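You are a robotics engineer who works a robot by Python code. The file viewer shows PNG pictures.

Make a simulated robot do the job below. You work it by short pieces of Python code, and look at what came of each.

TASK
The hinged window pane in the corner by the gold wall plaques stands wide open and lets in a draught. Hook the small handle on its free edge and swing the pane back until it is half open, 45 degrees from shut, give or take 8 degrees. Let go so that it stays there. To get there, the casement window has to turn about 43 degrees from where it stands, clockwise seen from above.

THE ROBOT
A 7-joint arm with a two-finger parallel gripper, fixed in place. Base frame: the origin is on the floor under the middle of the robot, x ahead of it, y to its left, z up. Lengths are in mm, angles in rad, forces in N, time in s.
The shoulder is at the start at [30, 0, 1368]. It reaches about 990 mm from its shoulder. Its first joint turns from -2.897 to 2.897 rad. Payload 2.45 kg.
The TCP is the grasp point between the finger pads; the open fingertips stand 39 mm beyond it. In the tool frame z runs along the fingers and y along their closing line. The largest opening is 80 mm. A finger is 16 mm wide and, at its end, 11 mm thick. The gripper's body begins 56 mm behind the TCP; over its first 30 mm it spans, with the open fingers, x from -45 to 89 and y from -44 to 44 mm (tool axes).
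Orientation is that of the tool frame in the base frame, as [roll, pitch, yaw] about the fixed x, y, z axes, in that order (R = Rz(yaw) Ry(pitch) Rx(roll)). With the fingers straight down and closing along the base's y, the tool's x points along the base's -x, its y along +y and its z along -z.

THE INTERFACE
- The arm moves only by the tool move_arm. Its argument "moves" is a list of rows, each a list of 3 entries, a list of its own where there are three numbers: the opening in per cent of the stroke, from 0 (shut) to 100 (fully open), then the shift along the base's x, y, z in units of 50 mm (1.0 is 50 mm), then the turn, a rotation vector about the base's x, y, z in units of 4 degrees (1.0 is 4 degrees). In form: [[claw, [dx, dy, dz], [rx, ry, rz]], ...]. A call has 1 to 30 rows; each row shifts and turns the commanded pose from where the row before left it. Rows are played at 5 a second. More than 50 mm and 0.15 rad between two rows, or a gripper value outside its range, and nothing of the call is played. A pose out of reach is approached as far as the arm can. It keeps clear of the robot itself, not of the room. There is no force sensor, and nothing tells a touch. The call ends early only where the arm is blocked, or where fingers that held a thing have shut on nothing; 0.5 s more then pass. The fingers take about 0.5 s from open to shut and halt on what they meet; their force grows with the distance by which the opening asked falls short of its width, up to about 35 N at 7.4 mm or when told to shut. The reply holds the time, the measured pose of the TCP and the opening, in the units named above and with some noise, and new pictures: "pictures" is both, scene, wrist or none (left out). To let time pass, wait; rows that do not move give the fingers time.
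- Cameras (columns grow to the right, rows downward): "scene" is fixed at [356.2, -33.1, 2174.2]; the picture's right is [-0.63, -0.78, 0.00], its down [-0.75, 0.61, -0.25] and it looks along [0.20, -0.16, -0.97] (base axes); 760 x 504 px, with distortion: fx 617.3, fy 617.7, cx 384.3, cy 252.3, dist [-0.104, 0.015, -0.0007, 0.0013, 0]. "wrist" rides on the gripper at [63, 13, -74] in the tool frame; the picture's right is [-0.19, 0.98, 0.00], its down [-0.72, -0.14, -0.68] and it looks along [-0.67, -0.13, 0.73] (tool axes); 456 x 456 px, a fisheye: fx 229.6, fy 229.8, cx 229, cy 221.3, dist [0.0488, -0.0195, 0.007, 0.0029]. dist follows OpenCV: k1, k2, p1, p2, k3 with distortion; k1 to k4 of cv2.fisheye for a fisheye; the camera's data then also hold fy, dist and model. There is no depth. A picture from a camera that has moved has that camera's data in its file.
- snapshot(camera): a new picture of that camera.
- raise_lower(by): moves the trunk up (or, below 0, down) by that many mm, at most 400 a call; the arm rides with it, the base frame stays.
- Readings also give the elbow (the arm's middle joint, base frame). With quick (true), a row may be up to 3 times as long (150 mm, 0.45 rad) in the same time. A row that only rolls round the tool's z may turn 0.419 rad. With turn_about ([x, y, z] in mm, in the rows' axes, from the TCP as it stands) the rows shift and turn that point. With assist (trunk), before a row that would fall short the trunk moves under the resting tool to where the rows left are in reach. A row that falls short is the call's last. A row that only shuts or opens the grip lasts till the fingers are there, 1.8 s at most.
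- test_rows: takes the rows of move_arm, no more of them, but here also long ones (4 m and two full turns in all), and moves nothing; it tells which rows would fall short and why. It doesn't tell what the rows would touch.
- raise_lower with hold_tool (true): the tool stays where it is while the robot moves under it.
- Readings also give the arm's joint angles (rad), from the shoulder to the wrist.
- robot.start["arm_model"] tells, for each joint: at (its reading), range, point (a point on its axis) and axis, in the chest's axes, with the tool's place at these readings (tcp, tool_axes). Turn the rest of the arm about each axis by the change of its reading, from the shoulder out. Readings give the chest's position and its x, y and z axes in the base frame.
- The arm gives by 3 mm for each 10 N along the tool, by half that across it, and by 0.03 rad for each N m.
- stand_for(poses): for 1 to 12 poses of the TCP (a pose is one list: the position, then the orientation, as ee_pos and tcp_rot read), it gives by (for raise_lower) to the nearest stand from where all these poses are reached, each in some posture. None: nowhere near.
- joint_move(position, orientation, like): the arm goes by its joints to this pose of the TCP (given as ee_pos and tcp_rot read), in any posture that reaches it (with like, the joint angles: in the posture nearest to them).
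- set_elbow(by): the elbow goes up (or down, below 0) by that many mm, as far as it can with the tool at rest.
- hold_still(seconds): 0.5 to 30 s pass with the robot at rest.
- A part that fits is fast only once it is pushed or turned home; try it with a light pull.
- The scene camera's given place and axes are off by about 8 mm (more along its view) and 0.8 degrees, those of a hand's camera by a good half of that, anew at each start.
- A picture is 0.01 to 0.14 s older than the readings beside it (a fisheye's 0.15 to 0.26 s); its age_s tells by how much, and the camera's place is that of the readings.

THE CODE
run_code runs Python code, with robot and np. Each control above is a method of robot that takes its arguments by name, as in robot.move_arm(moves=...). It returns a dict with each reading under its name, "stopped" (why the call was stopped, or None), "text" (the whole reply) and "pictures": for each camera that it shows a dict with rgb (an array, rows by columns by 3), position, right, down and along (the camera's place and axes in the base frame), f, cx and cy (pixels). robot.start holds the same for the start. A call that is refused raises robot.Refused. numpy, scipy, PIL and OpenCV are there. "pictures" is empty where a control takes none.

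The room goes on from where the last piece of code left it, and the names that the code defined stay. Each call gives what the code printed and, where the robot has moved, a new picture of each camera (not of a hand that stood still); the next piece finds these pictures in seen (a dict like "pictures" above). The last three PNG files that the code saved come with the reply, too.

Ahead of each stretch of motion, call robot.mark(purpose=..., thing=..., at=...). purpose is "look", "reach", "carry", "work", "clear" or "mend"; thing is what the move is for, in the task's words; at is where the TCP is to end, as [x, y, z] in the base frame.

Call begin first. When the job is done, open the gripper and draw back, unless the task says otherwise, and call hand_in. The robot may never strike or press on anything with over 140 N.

Request:
begin()

```text
The code runs in /workdir/runs/start0.
clock: 0.0
ee_pos: [390.7, -331.1, 1584.7]
tcp_rot: [3.141, 0.0, 3.142]
grip_width: 79.9
joint angles: [0.574, 0.19, -0.206, 1.412, 0.038, 1.545, -0.777]
elbow: [121.5, -69.8, 1761.6]
trunk travel left (down, up): [-397.0, 143.0]
chest position: [-0.0, -0.7, 1368.4]
chest axes: [[1.0, -0.0003, -0.0003], [0.0003, 1.0, 0.0001], [0.0003, -0.0001, 1.0]]
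at 0 s; pictures: scene, wrist
```

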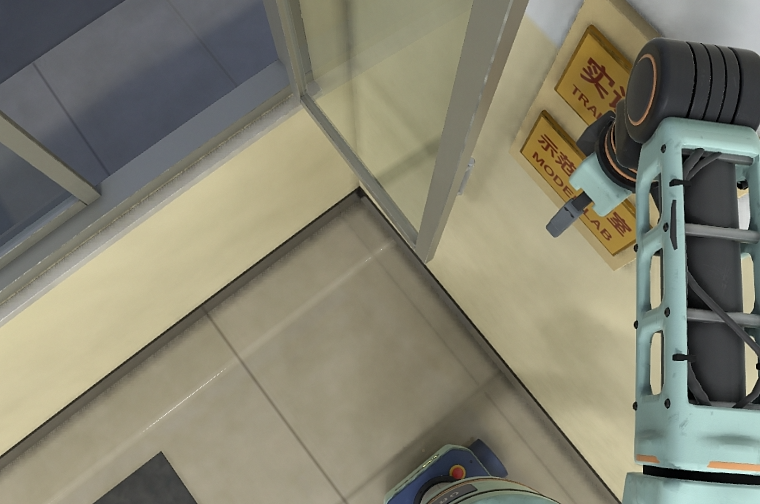

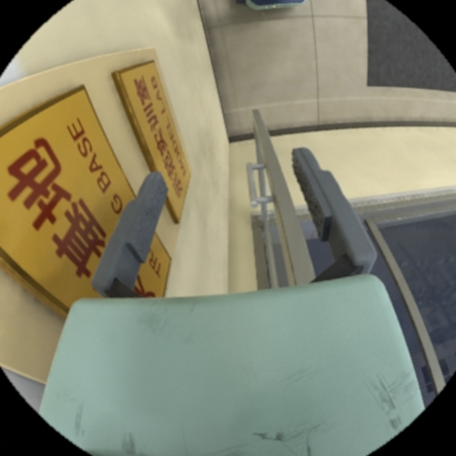

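```python
import numpy as np, cv2
from PIL import Image
s=robot.start
print({k:v for k,v in s.items() if k!='pictures'})
for c,p in s['pictures'].items():
    print(c,{k:v for k,v in p.items() if k!='rgb'})
S0=s['pictures']['scene'];W0=s['pictures']['wrist']
Image.fromarray(S0['rgb']).resize((1520,1008),Image.LANCZOS).save('s.png')
Image.fromarray(W0['rgb']).resize((1368,1368),Image.LANCZOS).save('w.png')
Image.fromarray(S0['rgb']).crop((390,120,520,280)).resize((1040,1280),Image.BICUBIC).save('sc.png')
```

```text
{'stopped': None, 'text': 'clock: 0.0\nee_pos: [390.7, -331.1, 1584.7]\ntcp_rot: [3.141, 0.0, 3.142]\ngrip_width: 79.9\njoint angles: [0.574, 0.19, -0.206, 1.412, 0.038, 1.545, -0.777]\nelbow: [121.5, -69.8, 1761.6]\ntrunk travel left (down, up): [-397.0, 143.0]\nchest position: [-0.0, -0.7, 1368.4]\nchest axes: [[1.0, -0.0003, -0.0003], [0.0003, 1.0, 0.0001], [0.0003, -0.0001, 1.0]]', 'clock': 0.0, 'ee_pos': [390.7, -331.1, 1584.7], 'tcp_rot': [3.141, 0.0, 3.142], 'grip_width': 79.9, 'joint angles': [0.574, 0.19, -0.206, 1.412, 0.038, 1.545, -0.777], 'elbow': [121.5, -69.8, 1761.6], 'trunk travel left (down, up)': [-397.0, 143.0], 'chest position': [-0.0, -0.7, 1368.4], 'chest axes': [[1.0, -0.0003, -0.0003], [0.0003, 1.0, 0.0001], [0.0003, -0.0001, 1.0]], 'arm_model': {'at': [0.57369, 0.19024, -0.20595, 1.41162, 0.03875, 1.54392, -0.7765], 'range': [[-2.86234, 2.86234], [-1.46608, 2.05949], [-2.56563, 2.56563], [0.03491, 2.56563], [-2.86234, 2.86234], [-2.00713, 2.00713], [-3.00197, 3.00197]], 'point': [[29.7, 0.1, -172.8], [29.6, 0.1, 0.3], [48.9, -12.4, 119.8], [121.5, -68.9, 391.3], [208.7, -152.6, 427.6], [390.2, -331.0, 420.8], [390.2, -331.0, 350.8]], 'axis': [[0.0003, -0.0001, -1.0], [0.5427, 0.8399, 0.0001], [0.1585, -0.1025, 0.982], [0.6999, 0.7132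, -0.0385], [0.7128, -0.7009, -0.0268], [0.7011, 0.713, 0.0002], [0.0002, 0.0, -1.0]], 'slides': [False, False, False, False, False, False, False], 'tcp': [390.2, -331.0, 217.1], 'tool_axes': [[-1.0, 0.0005, -0.0002], [0.0005, 1.0, 0.0], [0.0002, 0.0, -1.0]]}}
scene {'position': array([ 356.2,  -33.1, 2174.2]), 'right': array([-0.6311, -0.7757,  0.    ]), 'down': array([-0.7504,  0.6105, -0.2535]), 'along': array([ 0.1966, -0.16  , -0.9673]), 'f': 617.3, 'cx': 384.3, 'cy': 252.3, 'fy': 617.7, 'dist': array([-0.104 ,  0.015 , -0.0007,  0.0013,  0.    ]), 'model': 'radial', 'age_s': 0.085}
wrist {'position': array([ 327.7, -320.3, 1658.6]), 'right': array([0.1938, 0.9811, 0.    ]), 'down': array([ 0.7172, -0.1417,  0.6823]), 'along': array([ 0.6693, -0.1322, -0.7311]), 'f': 229.6, 'cx': 229.0, 'cy': 221.3, 'fy': 229.8, 'dist': array([ 0.0488, -0.0195,  0.007 ,  0.0029]), 'model': 'fisheye', 'age_s': 0.201}
at 0 s; pictures: s.png, w.png, sc.png
```

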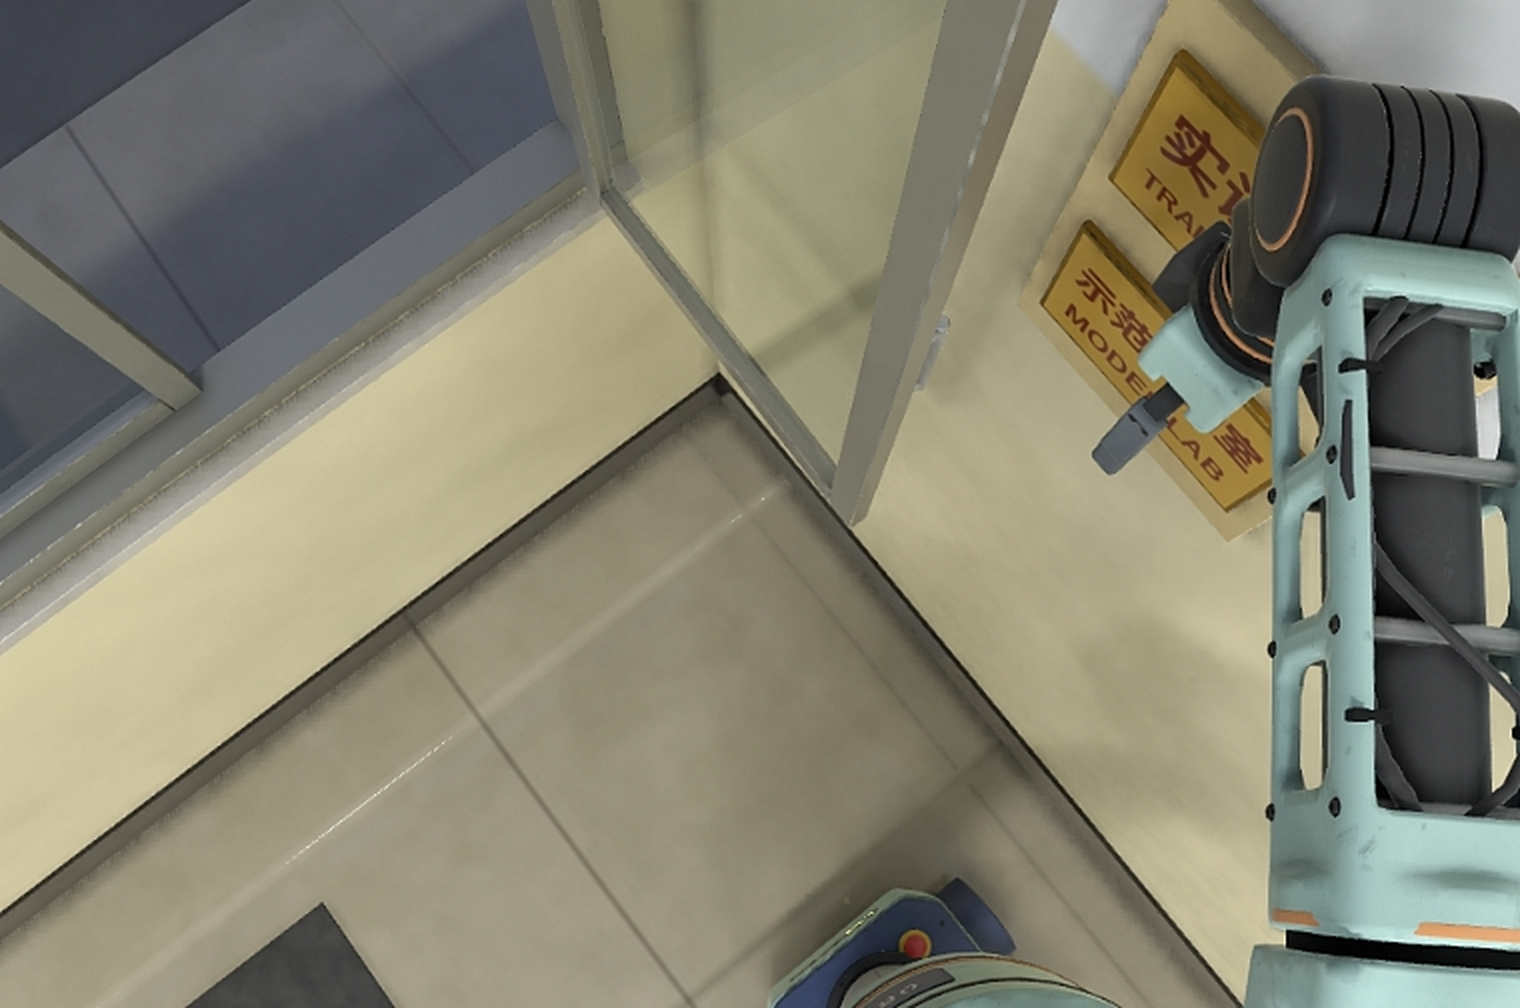

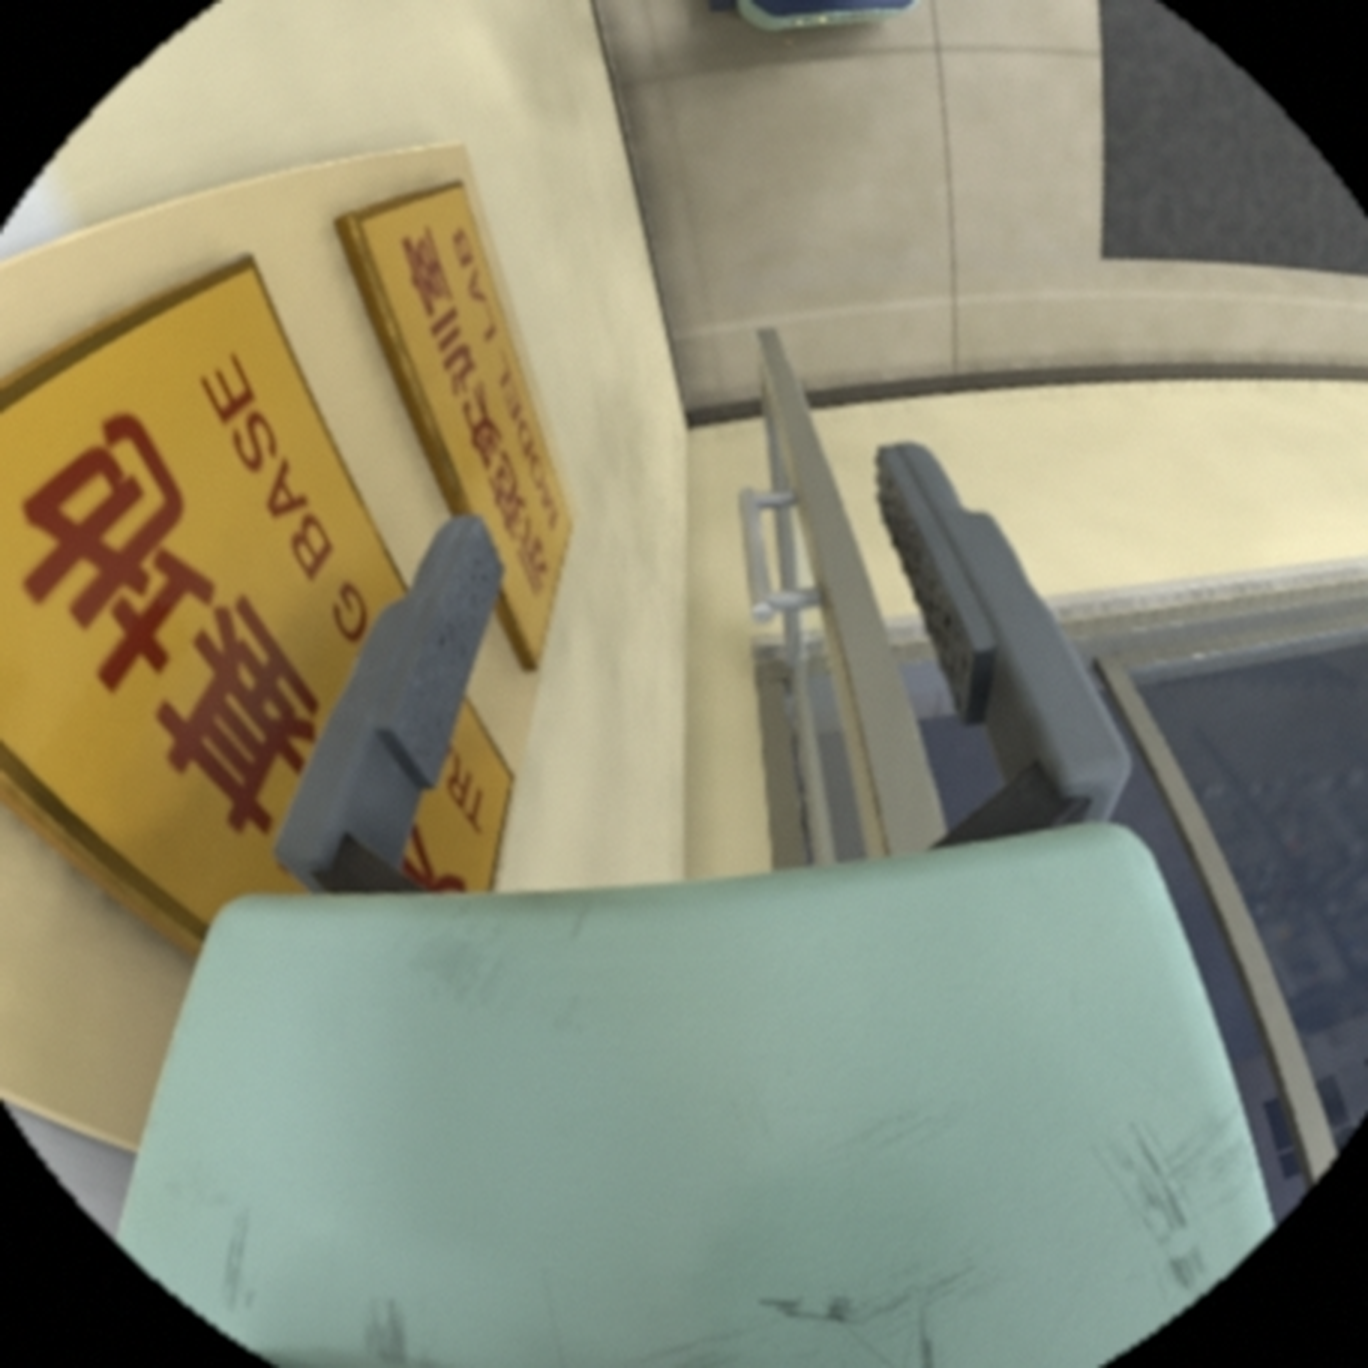

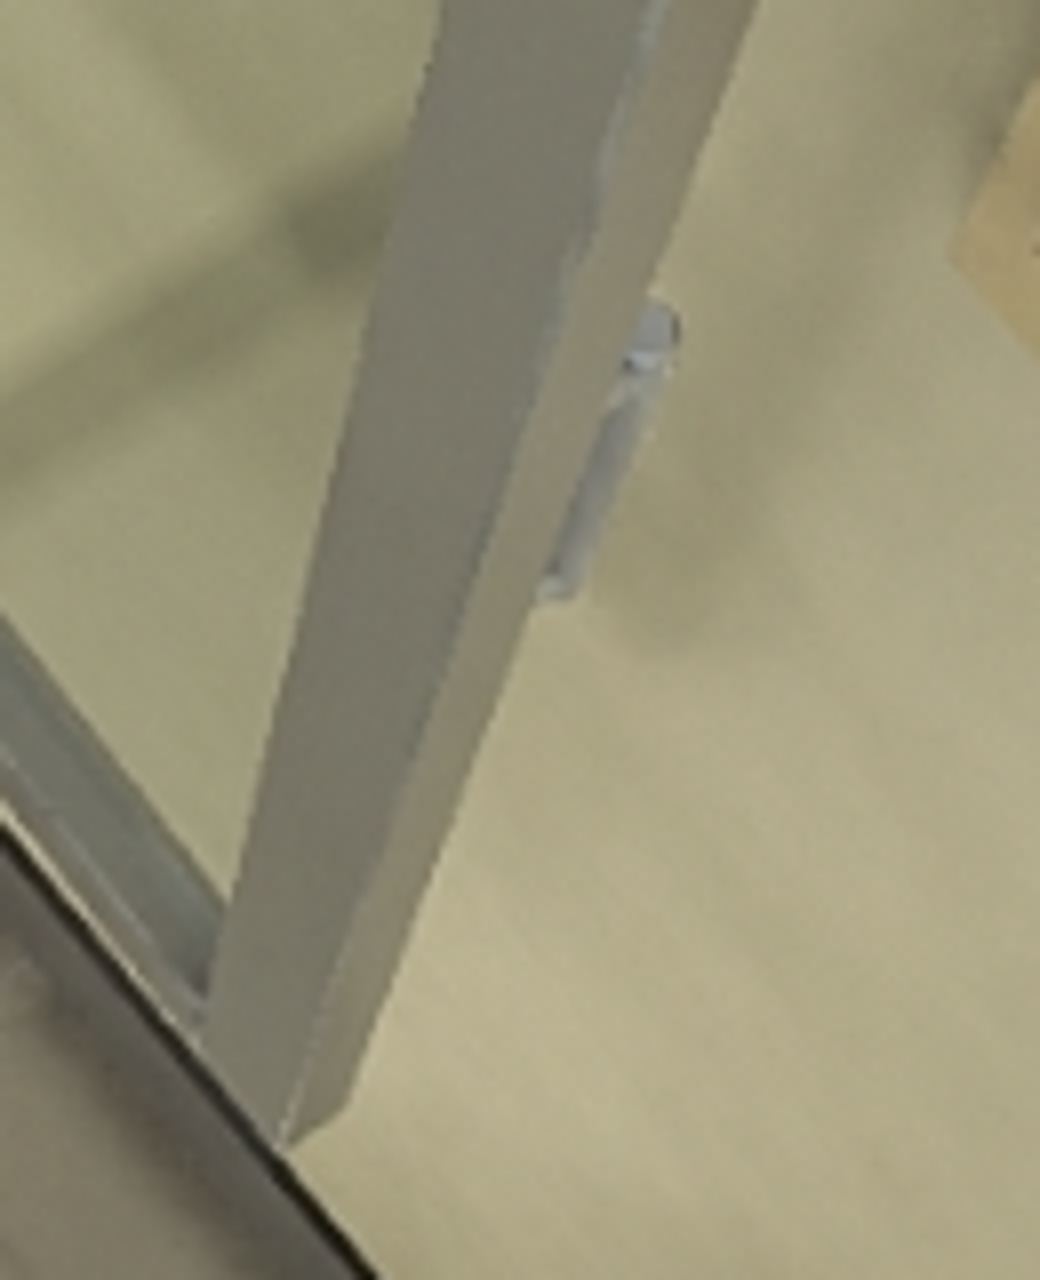

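```python
def ray(P,u,v):
    K=np.array([[P['f'],0,P['cx']],[0,P['fy'],P['cy']],[0,0,1.]])
    pt=np.array([[[u,v]]],float)
    if P['model']=='fisheye':
        x=(u-P['cx'])/P['f'];y=(v-P['cy'])/P['fy'];td=np.hypot(x,y);k=P['dist'];t=td
        for i in range(30):
            t=t-(t*(1+k[0]*t**2+k[1]*t**4+k[2]*t**6+k[3]*t**8)-td)/(1+3*k[0]*t**2+5*k[1]*t**4+7*k[2]*t**6+9*k[3]*t**8)
        d=np.array([np.sin(t)*x/td,np.sin(t)*y/td,np.cos(t)])
    else:
        x,y=cv2.undistortPoints(pt,K,np.array(P['dist']))[0,0];d=np.array([x,y,1])
    d=d[0]*P['right']+d[1]*P['down']+d[2]*P['along']
    return np.array(P['position'],float),d/np.linalg.norm(d)
def proj(P,X):
    X=np.atleast_2d(X)-P['position']
    c=np.stack([X@P['right'],X@P['down'],X@P['along']],1)
    if P['model']=='fisheye':
        r=np.hypot(c[:,0],c[:,1]);t=np.arctan2(r,c[:,2]);k=P['dist']
        td=t*(1+k[0]*t**2+k[1]*t**4+k[2]*t**6+k[3]*t**8)
        return np.stack([P['cx']+P['f']*td*c[:,0]/r,P['cy']+P['fy']*td*c[:,1]/r],1)
    K=np.array([[P['f'],0,P['cx']],[0,P['fy'],P['cy']],[0,0,1.]])
    return cv2.projectPoints(c.astype(float),np.zeros(3),np.zeros(3),K,np.array(P['dist']))[0][:,0]
def tri(*rs):
    A=np.zeros((3,3));b=np.zeros(3)
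    for o,d in rs:
        M=np.eye(3)-np.outer(d,d);A+=M;b+=M@o
    X=np.linalg.solve(A,b)
    return X.round(1),[round(float(np.linalg.norm(np.cross(X-o,d))),1) for o,d in rs]
def onz(r,z,ax=2):
    o,d=r;return (o+d*(z-o[ax])/d[ax]).round(1)
def avg(cam,n=6):
    ps=[robot.snapshot(camera=cam)['pictures'][cam] for i in range(n)]
    P=dict(ps[0]);P['rgb']=np.mean([p['rgb'].astype(float) for p in ps],0).round().astype(np.uint8)
    for k in ['position','right','down','along']: P[k]=np.mean([p[k] for p in ps],0)
    return P
def crop(P,box,sc,name,pts=None,grid=10):
    x0,y0,x1,y1=box
    im=cv2.resize(P['rgb'][y0:y1,x0:x1],None,fx=sc,fy=sc,interpolation=cv2.INTER_CUBIC).copy()
    if grid:
        for x in range((x0+grid-1)//grid*grid,x1,grid):
            X=int((x-x0+.5)*sc);cv2.line(im,(X,0),(X,8),(255,0,0),1);cv2.putText(im,str(x),(X-12,20),0,.4,(255,0,0),1)
        for y in range((y0+grid-1)//grid*grid,y1,grid):
            Y=int((y-y0+.5)*sc);cv2.line(im,(0,Y),(8,Y),(255,0,0),1);cv2.putText(im,str(y),(10,Y+4),0,.4,(255,0,0),1)
    if pts is not None:
        for u,v in pts: cv2.circle(im,(int((u-x0+.5)*sc),int((v-y0+.5)*sc)),2,(255,0,0),-1)
    Image.fromarray(im).save(name)
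SA=avg('scene');WA=avg('wrist')
crop(WA,(230,95,330,235),9,'w.png')
crop(SA,(400,140,500,280),9,'sc.png')
crop(SA,(250,40,370,160),9,'s.png')
print(WA['position'],WA['along'])
```

```text
[ 327.7 -320.3 1658.6] [ 0.6693 -0.1322 -0.7311]
at 0 s; pictures: w.png, sc.png, s.png
```

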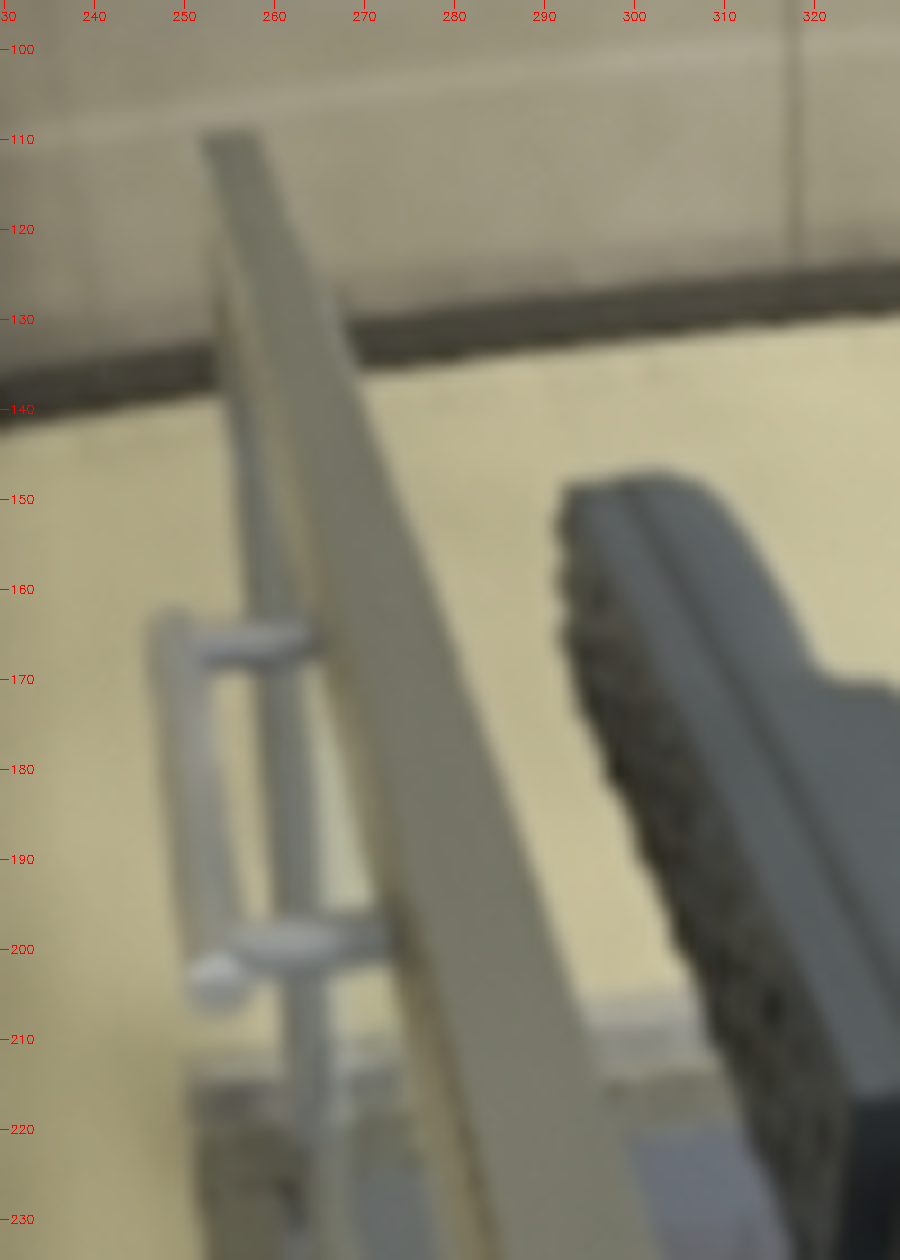

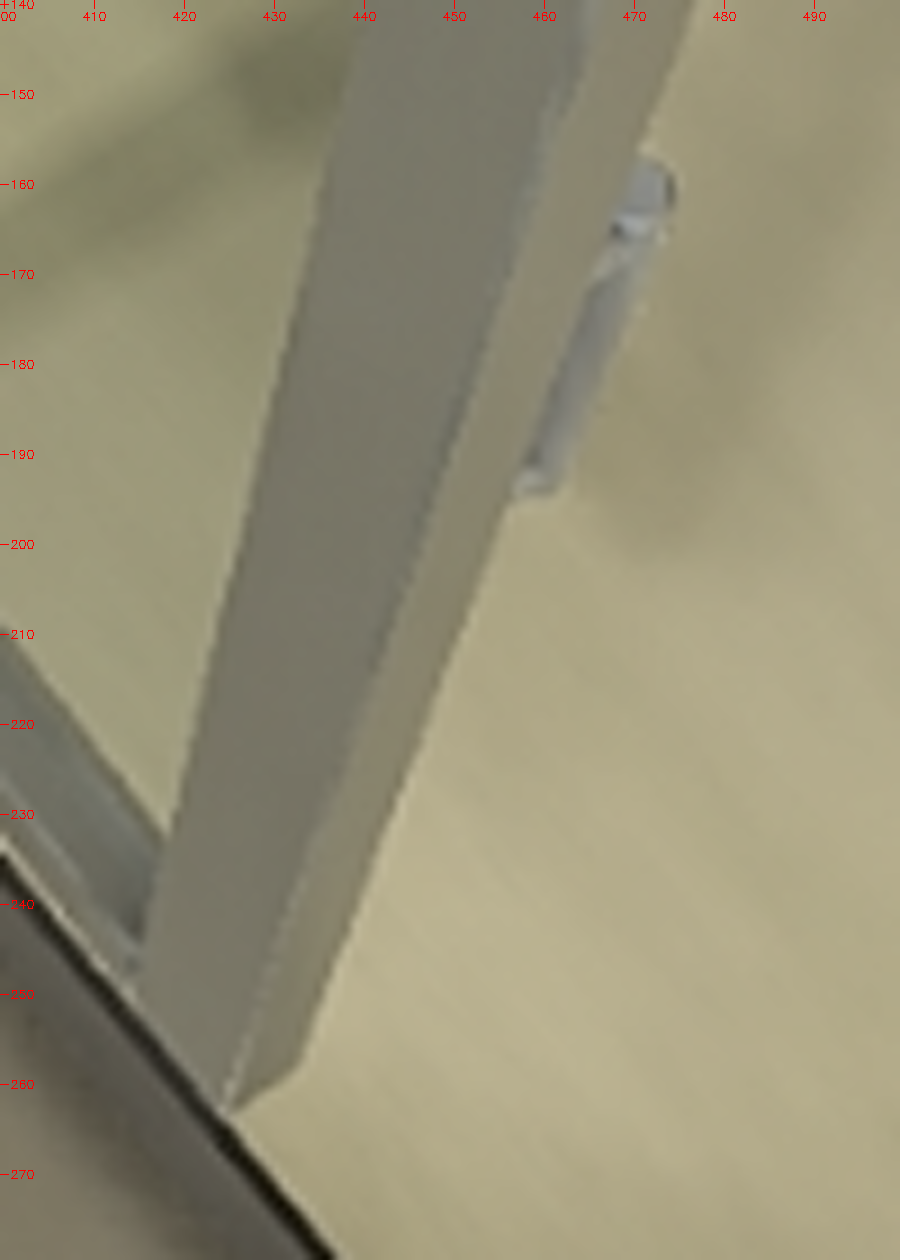

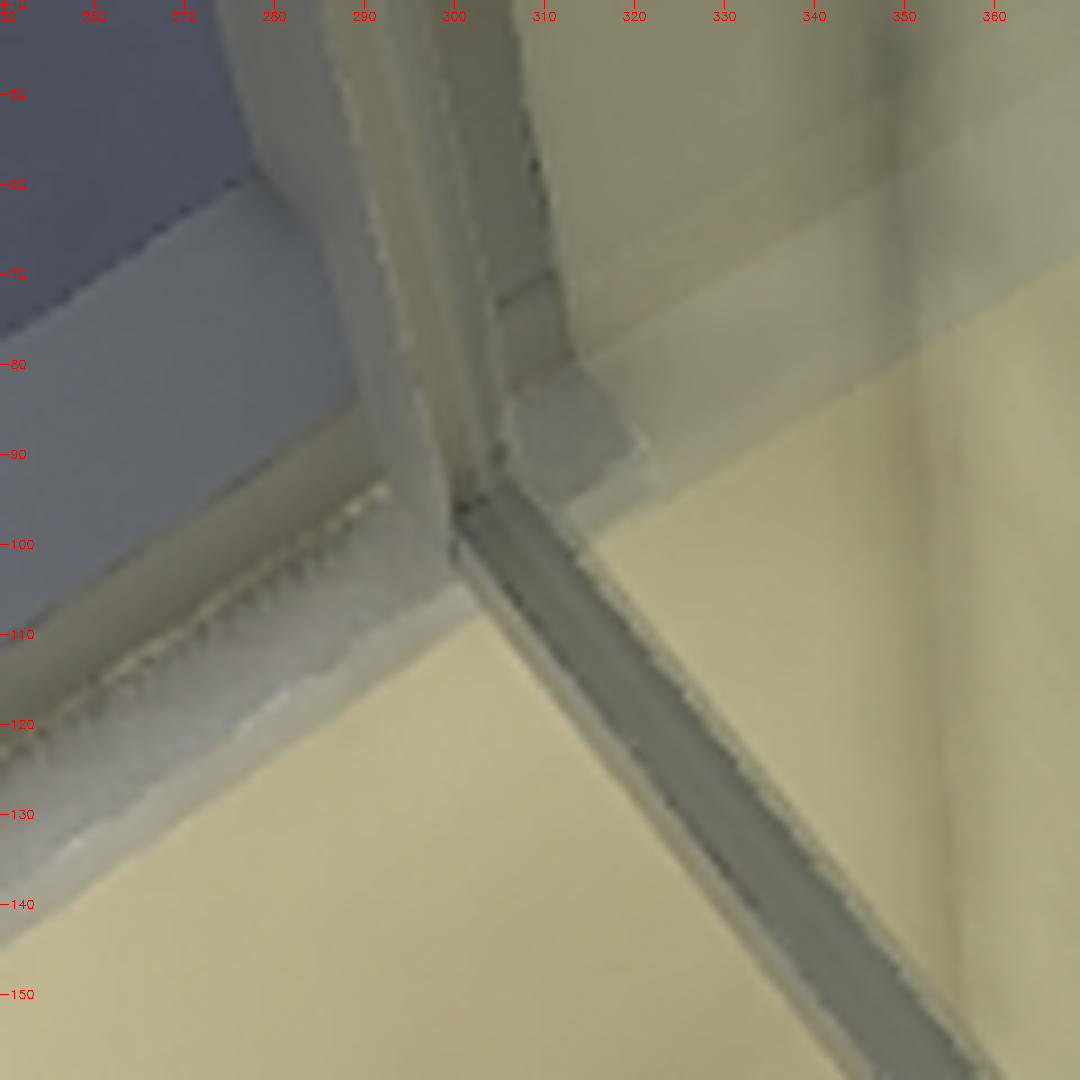

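```python
def s2(u,v): return ((u+.5)/2-.5,(v+.5)/2-.5)
def w3(u,v): return ((u+.5)/3-.5,(v+.5)/3-.5)
pairs={'htop':((470.7,161),(253.8,203.6)),
'hbot':((458.5,192),(248.5,164)),
'corner+y':((425,263.3),(258,109)),
'corner-y':((432.7,258),(251.8,109.3)),
'plaq_low_farbot':(s2(1041,303),w3(571,523)),
'plaq_low_fartop':(s2(1087,222),w3(533,668)),
'plaq_low_nearbot':(s2(1227,510),w3(464,183)),
'plaq_up_farbot':(s2(1110,180),w3(514,776)),
'board_nearbot':(s2(1227,541),w3(465,144)),
'mat':(s2(323,903),w3(1102,257)),
'skirtcorner':(s2(719,372),w3(688,430)),
'tile':(s2(413,624),w3(955,373)),
'hingerail':((306,92.5),(261.5,221)),
'mullion':(s2(176,409),w3(1100,660)),
}
for k,(a,b) in pairs.items(): print(k,tri(ray(SA,*a),ray(WA,*b)))
for k in ['mat','tile']:
    print(k,onz(ray(SA,*pairs[k][0]),0),onz(ray(WA,*pairs[k][1]),0))
for p in [(0,935),(413,624),(720,400),(1000,748),(1200,990)]: print(p,onz(ray(SA,*s2(*p)),0))
print(proj(SA,np.array([[390.7,-331.1+45,1584.7-39],[390.7,-331.1-45,1584.7-39]])))
```

```text
htop (array([ 535.7, -327.6, 1405. ]), [3.2, 3.2])
hbot (array([ 537.5, -326.5, 1285.2]), [2.4, 2.4])
corner+y (array([ 525.3, -275.1,  990.6]), [3.8, 3.8])
corner-y (array([ 523.3, -293.3,  991.9]), [4.2, 4.2])
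plaq_low_farbot (array([ 522.5, -432.2, 1311.6]), [3.9, 3.9])
plaq_low_fartop (array([ 522.6, -435.6, 1436.2]), [5.6, 5.6])
plaq_low_nearbot (array([ 321.6, -410.7, 1360.8]), [2.1, 2.1])
plaq_up_farbot (array([ 521.2, -432.5, 1498.8]), [5.2, 5.2])
board_nearbot (array([ 301.3, -426.8, 1288.6]), [2.1, 2.1])
mat (array([721. , 661.3, -28.7]), [18.0, 18.0])
skirtcorner (array([1035.7, -466.5,   33.5]), [13.4, 13.4])
tile (array([1032. ,  257.9,  -68.8]), [20.3, 20.3])
hingerail (array([ 978.3, -318.4,  980.6]), [6.8, 6.8])
mullion (array([1098.2,  192.4,  940.7]), [2.5, 2.5])
mat [734.  649.7   0. ] [696.6 646.5   0. ]
tile [1030.4  242.3    0. ] [984.6 240.4   0. ]
(0, 935) [1046.4 1152.6    0. ]
(413, 624) [1030.4  242.3    0. ]
(720, 400) [1012.8 -449.4    0. ]
(1000, 748) [ 204.6 -428.7    0. ]
(1200, 990) [-321.3 -422.5    0. ]
[[547.64549407 232.5838894 ]
 [606.52744537 183.12428768]]
at 0 s; pictures: none, as the robot has not moved
```

```python
from scipy.spatial.transform import Rotation as Rot
for n,p in dict(tip_in=(879,447),tip_out=(925,447),step_in=(965,510),step_out=(992,515),padbase_in=(975,652),padbase_out=(995,650),base_out=(1128,765),base2=(1110,815)).items():
    print(n,onz(ray(WA,*w3(*p)),382.7,0)-np.array([390.7,-331.1,1584.7]))
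def Rof(r): return Rot.from_euler('xyz',r)
def rows_from(poses,claws,p0,R0):
    rows=[];p=np.array(p0,float);R=R0
    for (q,Q),c in zip(poses,claws):
        rows.append([float(c),((np.array(q)-p)/50).tolist(),(np.degrees((Q*R.inv()).as_rotvec())/4).tolist()]);p=np.array(q,float);R=Q
    return rows
p0=np.array(s['ee_pos']);R0=Rof(s['tcp_rot'])
Rg=Rot.from_euler('z',-2,degrees=True)*Rot.from_euler('y',-90,degrees=True)*Rof([np.pi,0,np.pi])
print(Rg.as_matrix().round(3))
p1=np.array([435,-324,1345.])
N=16
ss=[(1-np.cos(np.pi*(i+1)/N))/2*0.6+0.4*(i+1)/N for i in range(N)]
dR=(Rg*R0.inv()).as_rotvec()
poses=[(p0+(p1-p0)*t,Rot.from_rotvec(dR*t)*R0) for t in ss]
claws=[max(34,100-6*(i+1)) for i in range(N)]
rows1=rows_from(poses,claws,p0,R0)
print(max(np.linalg.norm(r[2]) for r in rows1)*4)
print(robot.test_rows(moves=rows1)['text'])
H=np.array([1015,-315,0.]);pg=np.array([510,-327,1345.])
more=[(pg,Rg)]+[(H+Rot.from_euler('z',-a,degrees=True).apply(pg-H),Rot.from_euler('z',-a,degrees=True)*Rg) for a in np.linspace(5,43,9)]
more.append((more[-1][0]-90*more[-1][1].as_matrix()[:,2],more[-1][1]))
print(more[-2][0],more[-1][0])
print(robot.test_rows(moves=rows_from(poses+more,claws+[34]*len(more),p0,R0)))
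```

```text
tip_in [ -8.   33.6 -34.3]
tip_out [ -8.   41.3 -32.2]
step_in [ -8.   41.3 -10.8]
step_out [-8.  44.8 -8.6]
padbase_in [-8.  33.2 18.6]
padbase_out [-8.  35.6 18.7]
base_out [-8.  44.  37.4]
base2 [-8.  39.9 42.5]
[[-0.     0.035  0.999]
 [ 0.     0.999 -0.035]
 [-1.     0.    -0.   ]]
7.5189810751222605
every row is in reach
[ 637.48240036   20.63292741 1345.        ] [ 573.84279005   84.27253772 1345.        ]
{'stopped': None, 'text': 'would fall short: row 27 (row 27: joint 2, 6 at its end (1 is at the shoulder); short by 91.0 mm and 0.0 rad; another posture of the arm reaches the last pose; with assist the robot looks for a place from which the rows are in reach)', 'would fall short': 'row 27 (row 27: joint 2, 6 at its end (1 is at the shoulder); short by 91.0 mm and 0.0 rad; another posture of the arm reaches the last pose; with assist the robot looks for a place from which the rows are in reach)', 'pictures': {}}
at 0 s; pictures: scene, wrist
```

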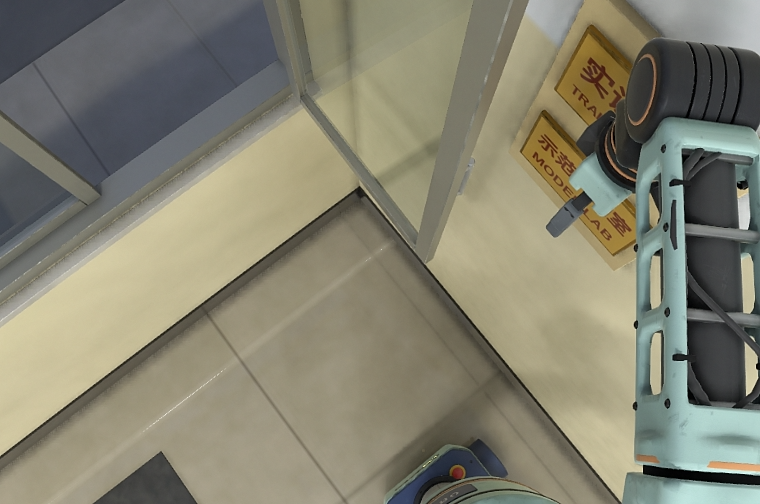

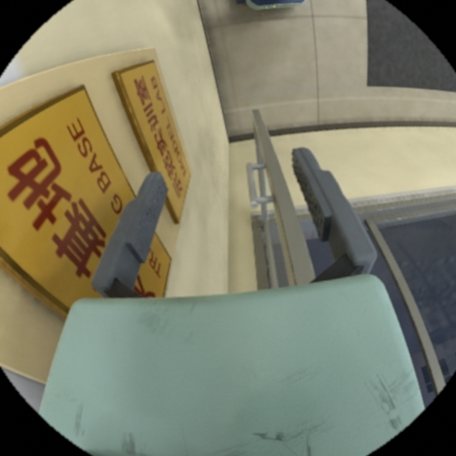

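```python
am=s['arm_model'];AT=np.array(am['at']);RNG=np.array(am['range']);PT=np.array(am['point']);AX=np.array(am['axis'])
def fk(q,chest=np.array([0,-.7,1368.4])):
    R=np.eye(3);t=np.zeros(3);pts=[];axs=[]
    for i in range(7):
        pts.append(R@PT[i]+t+chest);axs.append(R@AX[i])
        Ri=Rot.from_rotvec(AX[i]/np.linalg.norm(AX[i])*(q[i]-AT[i])).as_matrix()
        t=t+R@(PT[i]-Ri@PT[i]);R=R@Ri
    return R@np.array(am['tcp'])+t+chest,Rot.from_matrix(R@np.array(am['tool_axes']).T),np.array(pts),np.array(axs)
def ik(q,p,Q):
    q=q.copy()
    for it in range(200):
        x,R,pts,axs=fk(q)
        e=np.r_[(p-x)/1000,(Q*R.inv()).as_rotvec()]
        if np.linalg.norm(e)<1e-5:break
        J=np.vstack([np.cross(axs,(x-pts)/1000).T,axs.T])
        dq=np.linalg.pinv(J)@e
        q+=dq*min(1,0.03/np.abs(dq).max())
    return q
def plan(pitch,turn):
    Rg=Rot.from_euler('z',-2,degrees=True)*Rot.from_euler('y',-pitch,degrees=True)*Rof([np.pi,0,np.pi])
    z=Rg.as_matrix()[:,2];B=np.array([537,-327,1345.])
    pg=B-24*z;p1=pg-75*z
    N=12
    dR=(Rg*R0.inv()).as_rotvec()
    ps=[(p0+(p1-p0)*t,Rot.from_rotvec(dR*t)*R0) for t in np.arange(1,N+1)/N]+[(pg,Rg)]
    for a in np.linspace(0,1,10)[1:]:
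        Q=Rot.from_euler('z',-turn*a,degrees=True)*Rg
        ps.append((H+Rot.from_euler('z',-43*a,degrees=True).apply(B-H)-24*Q.as_matrix()[:,2],Q))
    for k in range(4): ps.append((ps[-1][0]-30*Q.as_matrix()[:,2],Q))
    return ps
for pitch,turn in [(90,43),(70,43),(60,43),(60,30),(90,20)]:
    ps=plan(pitch,turn);q=np.array(s['joint angles']);print(pitch,turn)
    for i,(p,Q) in enumerate(ps):
        q=ik(q,p,Q)
        if i in(5,11,12,21,25): print(i,q.round(2),'elbow',fk(q)[2][3].round(),'wrist',fk(q)[2][5].round())
    print(robot.test_rows(moves=rows_from(ps,[34]*len(ps),p0,R0))['text'])
crop(WA,(80,135,390,310),5,'w.png')
```

```text
90 43
5 [ 0.72  0.06 -0.22  2.06  0.99  0.75 -1.59] elbow [  71.  -49. 1771.] wrist [ 270. -324. 1609.]
11 [ 0.88  0.54 -0.13  2.34  2.18  1.47 -2.89] elbow [ 180. -191. 1696.] wrist [ 234. -316. 1345.]
12 [ 0.79  0.59 -0.07  2.2   2.31  1.36 -2.86] elbow [ 210. -187. 1683.] wrist [ 309. -319. 1345.]
21 [-0.02  0.72  0.4   1.98  4.19  1.57 -3.68] elbow [ 325.   20. 1648.] wrist [ 496.  163. 1345.]
25 [-0.16  0.7   0.5   2.1   4.38  1.76 -3.61] elbow [ 309.   65. 1658.] wrist [ 411.  248. 1345.]
every row is in reach
70 43
5 [ 0.68  0.07 -0.2   1.94  0.66  0.82 -1.25] elbow [  76.  -48. 1771.] wrist [ 301. -325. 1649.]
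11 [ 0.82  0.3  -0.15  2.29  1.96  0.98 -2.57] elbow [ 131. -119. 1745.] wrist [ 253. -317. 1449.]
12 [ 0.75  0.43 -0.09  2.16  2.09  0.91 -2.62] elbow [ 177. -142. 1721.] wrist [ 323. -320. 1423.]
21 [-0.25  0.54  0.08  1.95  4.54  1.04 -3.84] elbow [ 264.   63. 1696.] wrist [ 506.  154. 1423.]
25 [-0.39  0.4   0.17  2.06  4.72  1.2  -3.88] elbow [ 206.   79. 1727.] wrist [ 426.  233. 1464.]
every row is in reach
60 43
5 [ 0.66  0.08 -0.19  1.87  0.52  0.88 -1.11] elbow [  82.  -51. 1770.] wrist [ 319. -325. 1666.]
11 [ 0.81  0.22 -0.12  2.21  1.72  0.76 -2.3 ] elbow [ 115.  -96. 1755.] wrist [ 275. -318. 1496.]
12 [ 0.74  0.38 -0.07  2.11  1.88  0.7  -2.39] elbow [ 165. -128. 1731.] wrist [ 340. -320. 1459.]
21 [-0.43  0.5  -0.19  1.91  4.81  0.79 -4.04] elbow [ 239.   88. 1707.] wrist [ 518.  142. 1459.]
25 [-0.57  0.32 -0.1   1.99  4.96  0.98 -4.13] elbow [ 170.   84. 1742.] wrist [ 444.  215. 1519.]
every row is in reach
60 30
5 [ 0.66  0.08 -0.19  1.87  0.52  0.88 -1.11] elbow [  82.  -51. 1770.] wrist [ 319. -325. 1666.]
11 [ 0.81  0.22 -0.12  2.21  1.72  0.76 -2.3 ] elbow [ 115.  -96. 1755.] wrist [ 275. -318. 1496.]
12 [ 0.74  0.38 -0.07  2.11  1.88  0.7  -2.39] elbow [ 165. -128. 1731.] wrist [ 340. -320. 1459.]
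21 [-0.41  0.43 -0.22  2.02  4.49  0.6  -3.91] elbow [ 221.   74. 1721.] wrist [ 490.  107. 1459.]
25 [-0.55  0.19 -0.15  2.18  4.72  0.77 -4.08] elbow [ 132.   55. 1759.] wrist [ 402.  162. 1519.]
every row is in reach
90 20
5 [ 0.72  0.06 -0.22  2.06  0.99  0.75 -1.59] elbow [  71.  -49. 1771.] wrist [ 270. -324. 1609.]
11 [ 0.88  0.54 -0.13  2.34  2.18  1.47 -2.89] elbow [ 180. -191. 1696.] wrist [ 234. -316. 1345.]
12 [ 0.79  0.59 -0.07  2.2   2.31  1.36 -2.86] elbow [ 210. -187. 1683.] wrist [ 309. -319. 1345.]
21 [ 0.09  0.62  0.35  2.2   3.72  1.39 -3.5 ] elbow [ 297.  -12. 1676.] wrist [ 446.   88. 1345.]
25 [-0.01  0.54  0.45  2.47  3.9   1.6  -3.42] elbow [ 269.   18. 1698.] wrist [ 335.  132. 1345.]
every row is in reach
at 0 s; pictures: scene, wrist, w.png
```

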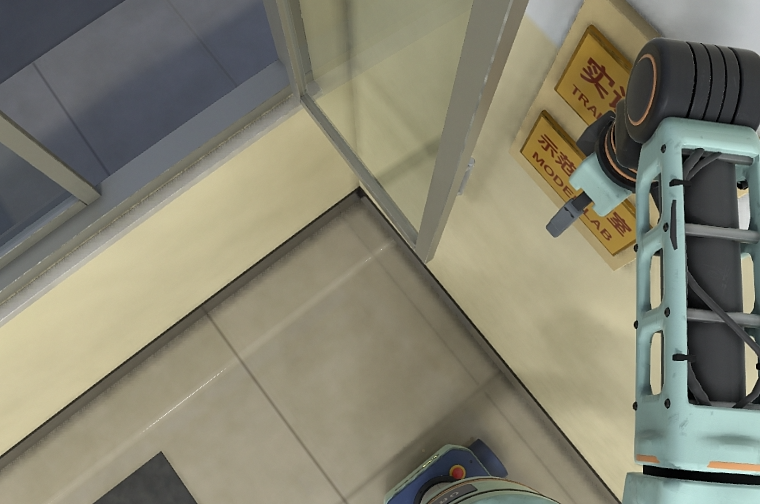

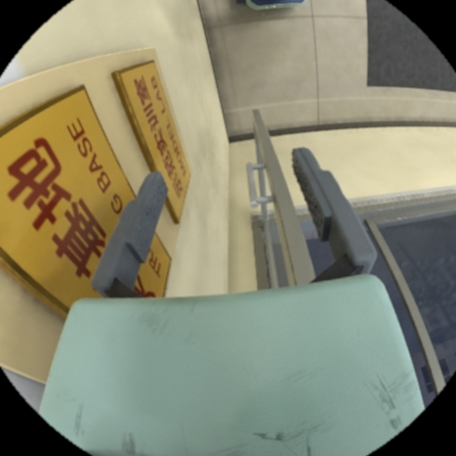

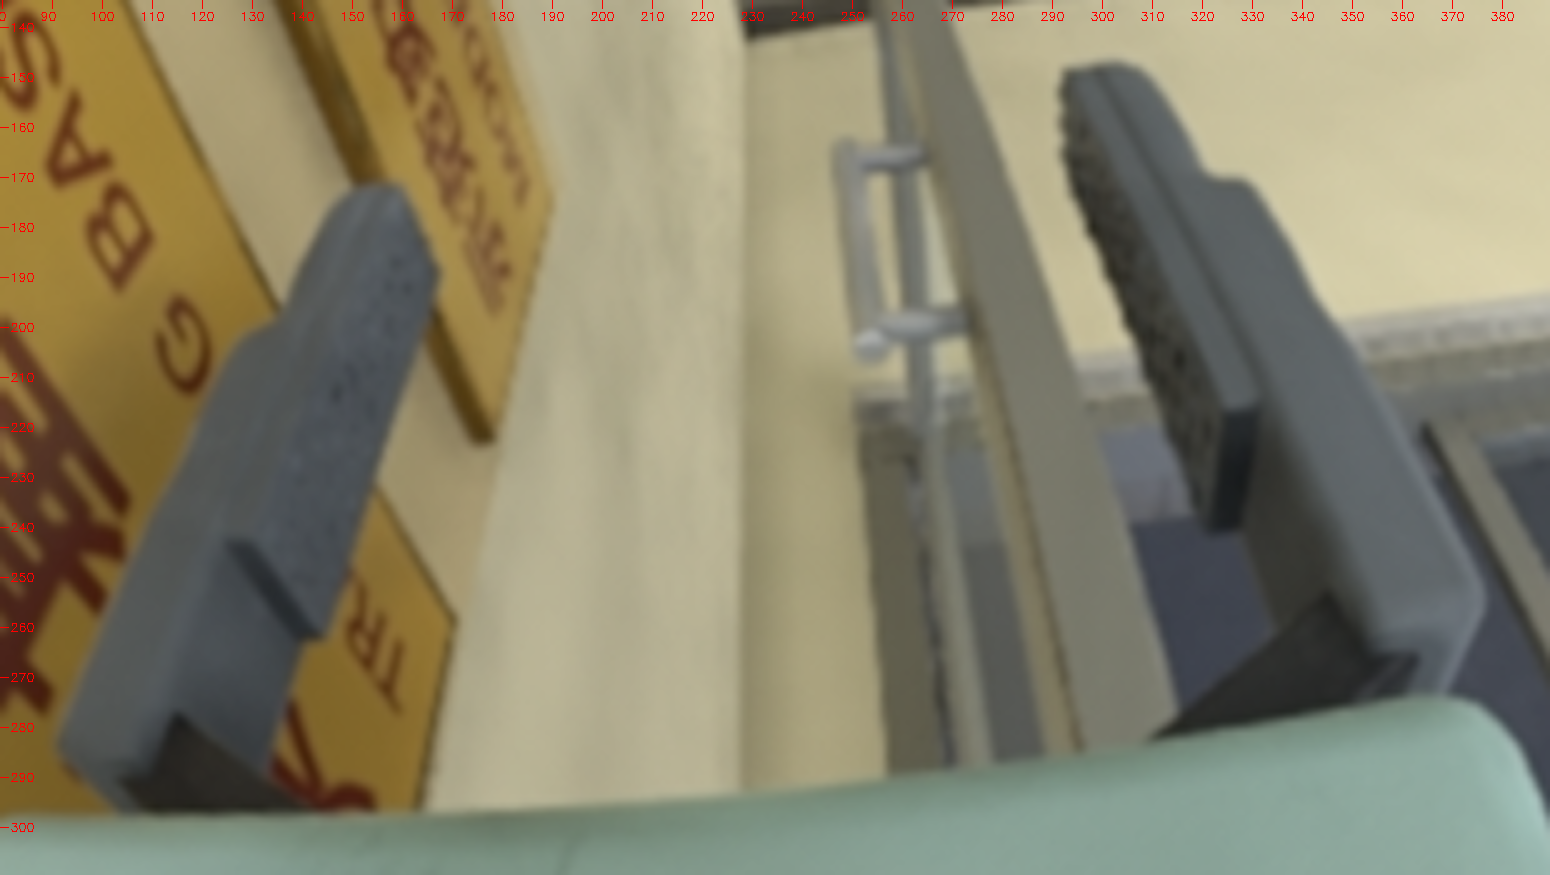

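```python
G=[[x,y,z] for x in(-8,8) for y in(-52,52) for z in(39,)]+[[x,y,z] for x in(-8,8) for y in(-60,60) for z in(10,-40)]+[[x,y,z] for x in(-45,89) for y in(-44,44) for z in(-56,-86,-110)]+[[58*np.cos(a),58*np.sin(a),z] for a in np.arange(8)*np.pi/4 for z in(-140,-204,-240)]
G=np.array(G,float)
qs=np.array(s['joint angles'])
def chk(qa,qb,verbose=False):
    ymin=0;xmax=0;dev=0;a=fk(qa)[0];b=fk(qb)[0];u=(b-a)/np.linalg.norm(b-a)
    for t in np.linspace(0,1,21):
        x,R,pts,_=fk(qa+(qb-qa)*t);g=R.apply(G)+x
        ymin=min(ymin,g[:,1].min());xmax=max(xmax,g[:,0].max());dev=max(dev,np.linalg.norm(np.cross(x-a,u)))
        if verbose: print(round(t,2),x.round(),R.as_matrix()[:,2].round(2),g[:,1].min().round(),g[:,0].max().round(),pts[3].round(),pts[5].round())
    return round(ymin),round(xmax),round(dev)
def RR(yaw,pitch): return Rot.from_euler('z',yaw,degrees=True)*Rot.from_euler('y',-pitch,degrees=True)*Rof([np.pi,0,np.pi])
for P,yaw,pitch in [((435,-324,1345),-2,90),((430,-310,1375),-2,70),((420,-300,1360),-20,85),((410,-290,1380),-30,85),((410,-290,1420),-30,75),((410,-295,1450),-35,65)]:
  for q3 in (-.8,-.4,0,.4,.8,1.2):
    q=ik(np.array([0.7+q3*.7,0.54,q3,2.3,-0.6,-1.2,0.]),np.array(P,float),RR(yaw,pitch))
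    print(P,yaw,pitch,q.round(2),fk(q)[2][3].round(),chk(qs,q))
```

```text
(435, -324, 1345) -2 90 [ 0.45  0.64 -0.63  2.35 -0.87 -1.7   0.42] [ 261. -138. 1675.] (-580, 525, 192)
(435, -324, 1345) -2 90 [ 0.67  0.57 -0.38  2.35 -0.93 -1.58  0.32] [ 217. -167. 1690.] (-577, 519, 187)
(435, -324, 1345) -2 90 [ 0.94  0.54 -0.07  2.35 -0.97 -1.45  0.23] [ 170. -197. 1697.] (-573, 512, 183)
(435, -324, 1345) -2 90 [ 1.23  0.55  0.25  2.35 -1.01 -1.32  0.14] [ 121. -228. 1694.] (-569, 505, 179)
(435, -324, 1345) -2 90 [ 1.5   0.62  0.57  2.35 -1.04 -1.17  0.05] [  69. -261. 1680.] (-563, 498, 173)
(435, -324, 1345) -2 90 [ 1.71  0.72  0.81  2.35 -1.05 -1.02 -0.05] [  19. -291. 1655.] (-552, 494, 166)
(430, -310, 1375) -2 70 [ 0.28  0.36 -0.77  2.35 -1.15 -1.18  0.62] [ 185.  -74. 1738.] (-564, 494, 179)
(430, -310, 1375) -2 70 [ 0.56  0.3  -0.45  2.35 -1.17 -1.07  0.57] [ 149.  -96. 1746.] (-559, 489, 174)
(430, -310, 1375) -2 70 [ 0.89  0.27 -0.09  2.35 -1.17 -0.98  0.52] [ 119. -116. 1749.] (-556, 486, 171)
(430, -310, 1375) -2 70 [ 1.22  0.28  0.28  2.35 -1.18 -0.89  0.48] [  91. -136. 1748.] (-552, 483, 169)
(430, -310, 1375) -2 70 [ 1.56  0.33  0.66  2.35 -1.18 -0.78  0.42] [  56. -162. 1742.] (-547, 480, 167)
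(430, -310, 1375) -2 70 [ 1.84  0.45  1.01  2.35 -1.15 -0.62  0.31] [   9. -199. 1724.] (-536, 477, 161)
(420, -300, 1360) -20 85 [ 0.24  0.45 -0.67  2.55 -0.53 -1.42  0.35] [ 223.  -74. 1720.] (-518, 506, 149)
(420, -300, 1360) -20 85 [ 0.51  0.39 -0.37  2.55 -0.53 -1.35  0.23] [ 186. -105. 1730.] (-513, 503, 144)
(420, -300, 1360) -20 85 [ 0.82  0.36 -0.04  2.55 -0.53 -1.29  0.13] [ 152. -134. 1734.] (-509, 501, 140)
(420, -300, 1360) -20 85 [ 1.13  0.38  0.3   2.55 -0.52 -1.23  0.02] [ 119. -164. 1731.] (-505, 498, 137)
(420, -300, 1360) -20 85 [ 1.43  0.44  0.63  2.55 -0.5  -1.16 -0.11] [  81. -197. 1722.] (-499, 496, 133)
(420, -300, 1360) -20 85 [ 1.65  0.54  0.88  2.55 -0.47 -1.09 -0.26] [  42. -232. 1704.] (-490, 495, 127)
(410, -290, 1380) -30 85 [ 0.1   0.33 -0.69  2.62 -0.27 -1.28  0.27] [ 188.  -42. 1742.] (-478, 507, 124)
(410, -290, 1380) -30 85 [ 0.41  0.28 -0.36  2.62 -0.25 -1.26  0.16] [ 160.  -72. 1748.] (-474, 507, 120)
(410, -290, 1380) -30 85 [ 0.74  0.27 -0.01  2.62 -0.23 -1.23  0.06] [ 136.  -98. 1750.] (-471, 507, 118)
(410, -290, 1380) -30 85 [ 1.06  0.28  0.34  2.62 -0.21 -1.21 -0.04] [ 113. -123. 1748.] (-468, 508, 116)
(410, -290, 1380) -30 85 [ 1.37  0.33  0.68  2.62 -0.19 -1.19 -0.16] [  86. -154. 1742.] (-464, 508, 116)
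(410, -290, 1380) -30 85 [ 1.62  0.43  0.96  2.62 -0.15 -1.17 -0.31] [  53. -192. 1728.] (-457, 510, 114)
(410, -290, 1420) -30 75 [-0.03  0.06 -0.78  2.56 -0.33 -0.79  0.21] [  81.  -27. 1772.] (-454, 484, 90)
(410, -290, 1420) -30 75 [ 0.35  0.04 -0.4   2.56 -0.31 -0.79  0.18] [  75.  -33. 1772.] (-453, 484, 90)
(410, -290, 1420) -30 75 [ 0.71  0.04 -0.03  2.56 -0.3  -0.78  0.16] [  71.  -38. 1772.] (-453, 484, 90)
(410, -290, 1420) -30 75 [ 1.08  0.04  0.34  2.56 -0.28 -0.78  0.14] [  67.  -42. 1772.] (-453, 484, 90)
(410, -290, 1420) -30 75 [ 1.45  0.05  0.72  2.56 -0.27 -0.77  0.11] [  62.  -48. 1772.] (-453, 484, 90)
(410, -290, 1420) -30 75 [ 1.85  0.09  1.14  2.56 -0.22 -0.76  0.03] [  49.  -63. 1771.] (-450, 486, 90)
(410, -295, 1450) -35 65 [-0.08 -0.11 -0.73  2.45 -0.   -0.36 -0.08] [  16.  -28. 1775.] (-406, 483, 44)
(410, -295, 1450) -35 65 [ 0.3  -0.09 -0.37  2.45 -0.12 -0.36  0.05] [  27.  -15. 1776.] (-417, 479, 51)
(410, -295, 1450) -35 65 [ 0.68 -0.08 -0.01  2.45 -0.2  -0.37  0.15] [  35.   -5. 1776.] (-425, 476, 57)
(410, -295, 1450) -35 65 [ 1.06 -0.09  0.36  2.45 -0.27 -0.37  0.24] [  43.    4. 1776.] (-433, 474, 62)
(410, -295, 1450) -35 65 [ 1.46 -0.11  0.73  2.45 -0.37 -0.39  0.37] [  54.   18. 1775.] (-442, 473, 68)
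(410, -295, 1450) -35 65 [ 1.93 -0.22  1.14  2.45 -0.61 -0.45  0.66] [  88.   53. 1768.] (-460, 472, 77)
at 0 s; pictures: none, as the robot has not moved
```

```python
from scipy.optimize import minimize, least_squares
Ppre=np.array([440,-322,1345.]);Rpre=RR(-2,90)
def seg(pa,Ra,pb,Rb,N,ease=0.5):
    d=(Rb*Ra.inv()).as_rotvec()
    ts=[(1-np.cos(np.pi*(i+1)/N))/2*ease+(1-ease)*(i+1)/N for i in range(N)]
    return [(pa+(pb-pa)*t,Rot.from_rotvec(d*t)*Ra) for t in ts]
def evalM(qm,verbose=False):
    c=chk(qs,qm,verbose);x,R,_,_=fk(qm);q=qm.copy();ym=0;xm=0;q4=0;q6=-9
    for p,Q in seg(x,R,Ppre,Rpre,10,0):
        q=ik(q,p,Q);g=Q.apply(G)+p;ym=min(ym,g[:,1].min());xm=max(xm,g[:,0].max());q4=max(q4,q[3]);q6=max(q6,q[5])
        if verbose: print(p.round(),q.round(2))
    return x.round(),R.as_matrix()[:,2].round(2),c,(round(ym),round(xm),round(q4,2),round(q6,2)),np.degrees([(R*R0.inv()).magnitude(),(R*Rpre.inv()).magnitude()]).round()
for q1,q2,q3,q4,q5,q6 in [(0.45,-0.05,-0.15,2.35,-.3,-.35),(0.45,0.02,-0.15,2.3,-.5,-.35),(0.42,0.05,-0.15,2.3,-.6,-.35),(0.45,0.05,-0.15,2.3,-.9,-.3),(0.45,0.05,-0.15,2.4,-.9,-.3),(0.45,0.0,-0.15,2.4,-.7,-.3)]:
    best=None
    for q7 in np.arange(-1,1,.1):
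        qm=np.array([q1,q2,q3,q4,q5,q6,q7]);R=fk(qm)[1];L=(R*R0.inv()).magnitude()+(R*Rpre.inv()).magnitude()
        if best is None or L<best[0]:best=(L,qm)
    print(best[1].round(2),evalM(best[1]))
```

```text
[ 0.45 -0.05 -0.15  2.35 -0.3  -0.35 -0.  ] (array([ 463., -273., 1478.]), array([ 0.82, -0.43, -0.38]), (-423, 519, 64), (-382, 516, np.float64(2.43), np.float64(-0.47)), array([69., 35.]))
[ 0.45  0.02 -0.15  2.3  -0.5  -0.35  0.2 ] (array([ 487., -272., 1462.]), array([ 0.83, -0.37, -0.42]), (-438, 539, 76), (-382, 534, np.float64(2.4), np.float64(-0.47)), array([66., 33.]))
[ 0.42  0.05 -0.15  2.3  -0.6  -0.35  0.3 ] (array([ 498., -253., 1444.]), array([ 0.83, -0.31, -0.46]), (-438, 548, 83), (-382, 542, np.float64(2.4), np.float64(-0.47)), array([63., 33.]))
[ 0.45  0.05 -0.15  2.3  -0.9  -0.3   0.6 ] (array([ 485., -254., 1427.]), array([ 0.8 , -0.27, -0.54]), (-457, 533, 94), (-382, 529, np.float64(2.4), np.float64(-0.43)), array([58., 36.]))
[ 0.45  0.05 -0.15  2.4  -0.9  -0.3   0.5 ] (array([ 454., -234., 1383.]), array([ 0.75, -0.24, -0.62]), (-449, 500, 96), (-382, 497, np.float64(2.44), np.float64(-0.43)), array([52., 41.]))
[ 0.45  0.   -0.15  2.4  -0.7  -0.3   0.3 ] (array([ 454., -244., 1413.]), array([ 0.78, -0.3 , -0.55]), (-438, 501, 84), (-382, 499, np.float64(2.45), np.float64(-0.43)), array([57., 39.]))
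at 0 s; pictures: none, as the robot has not moved
```

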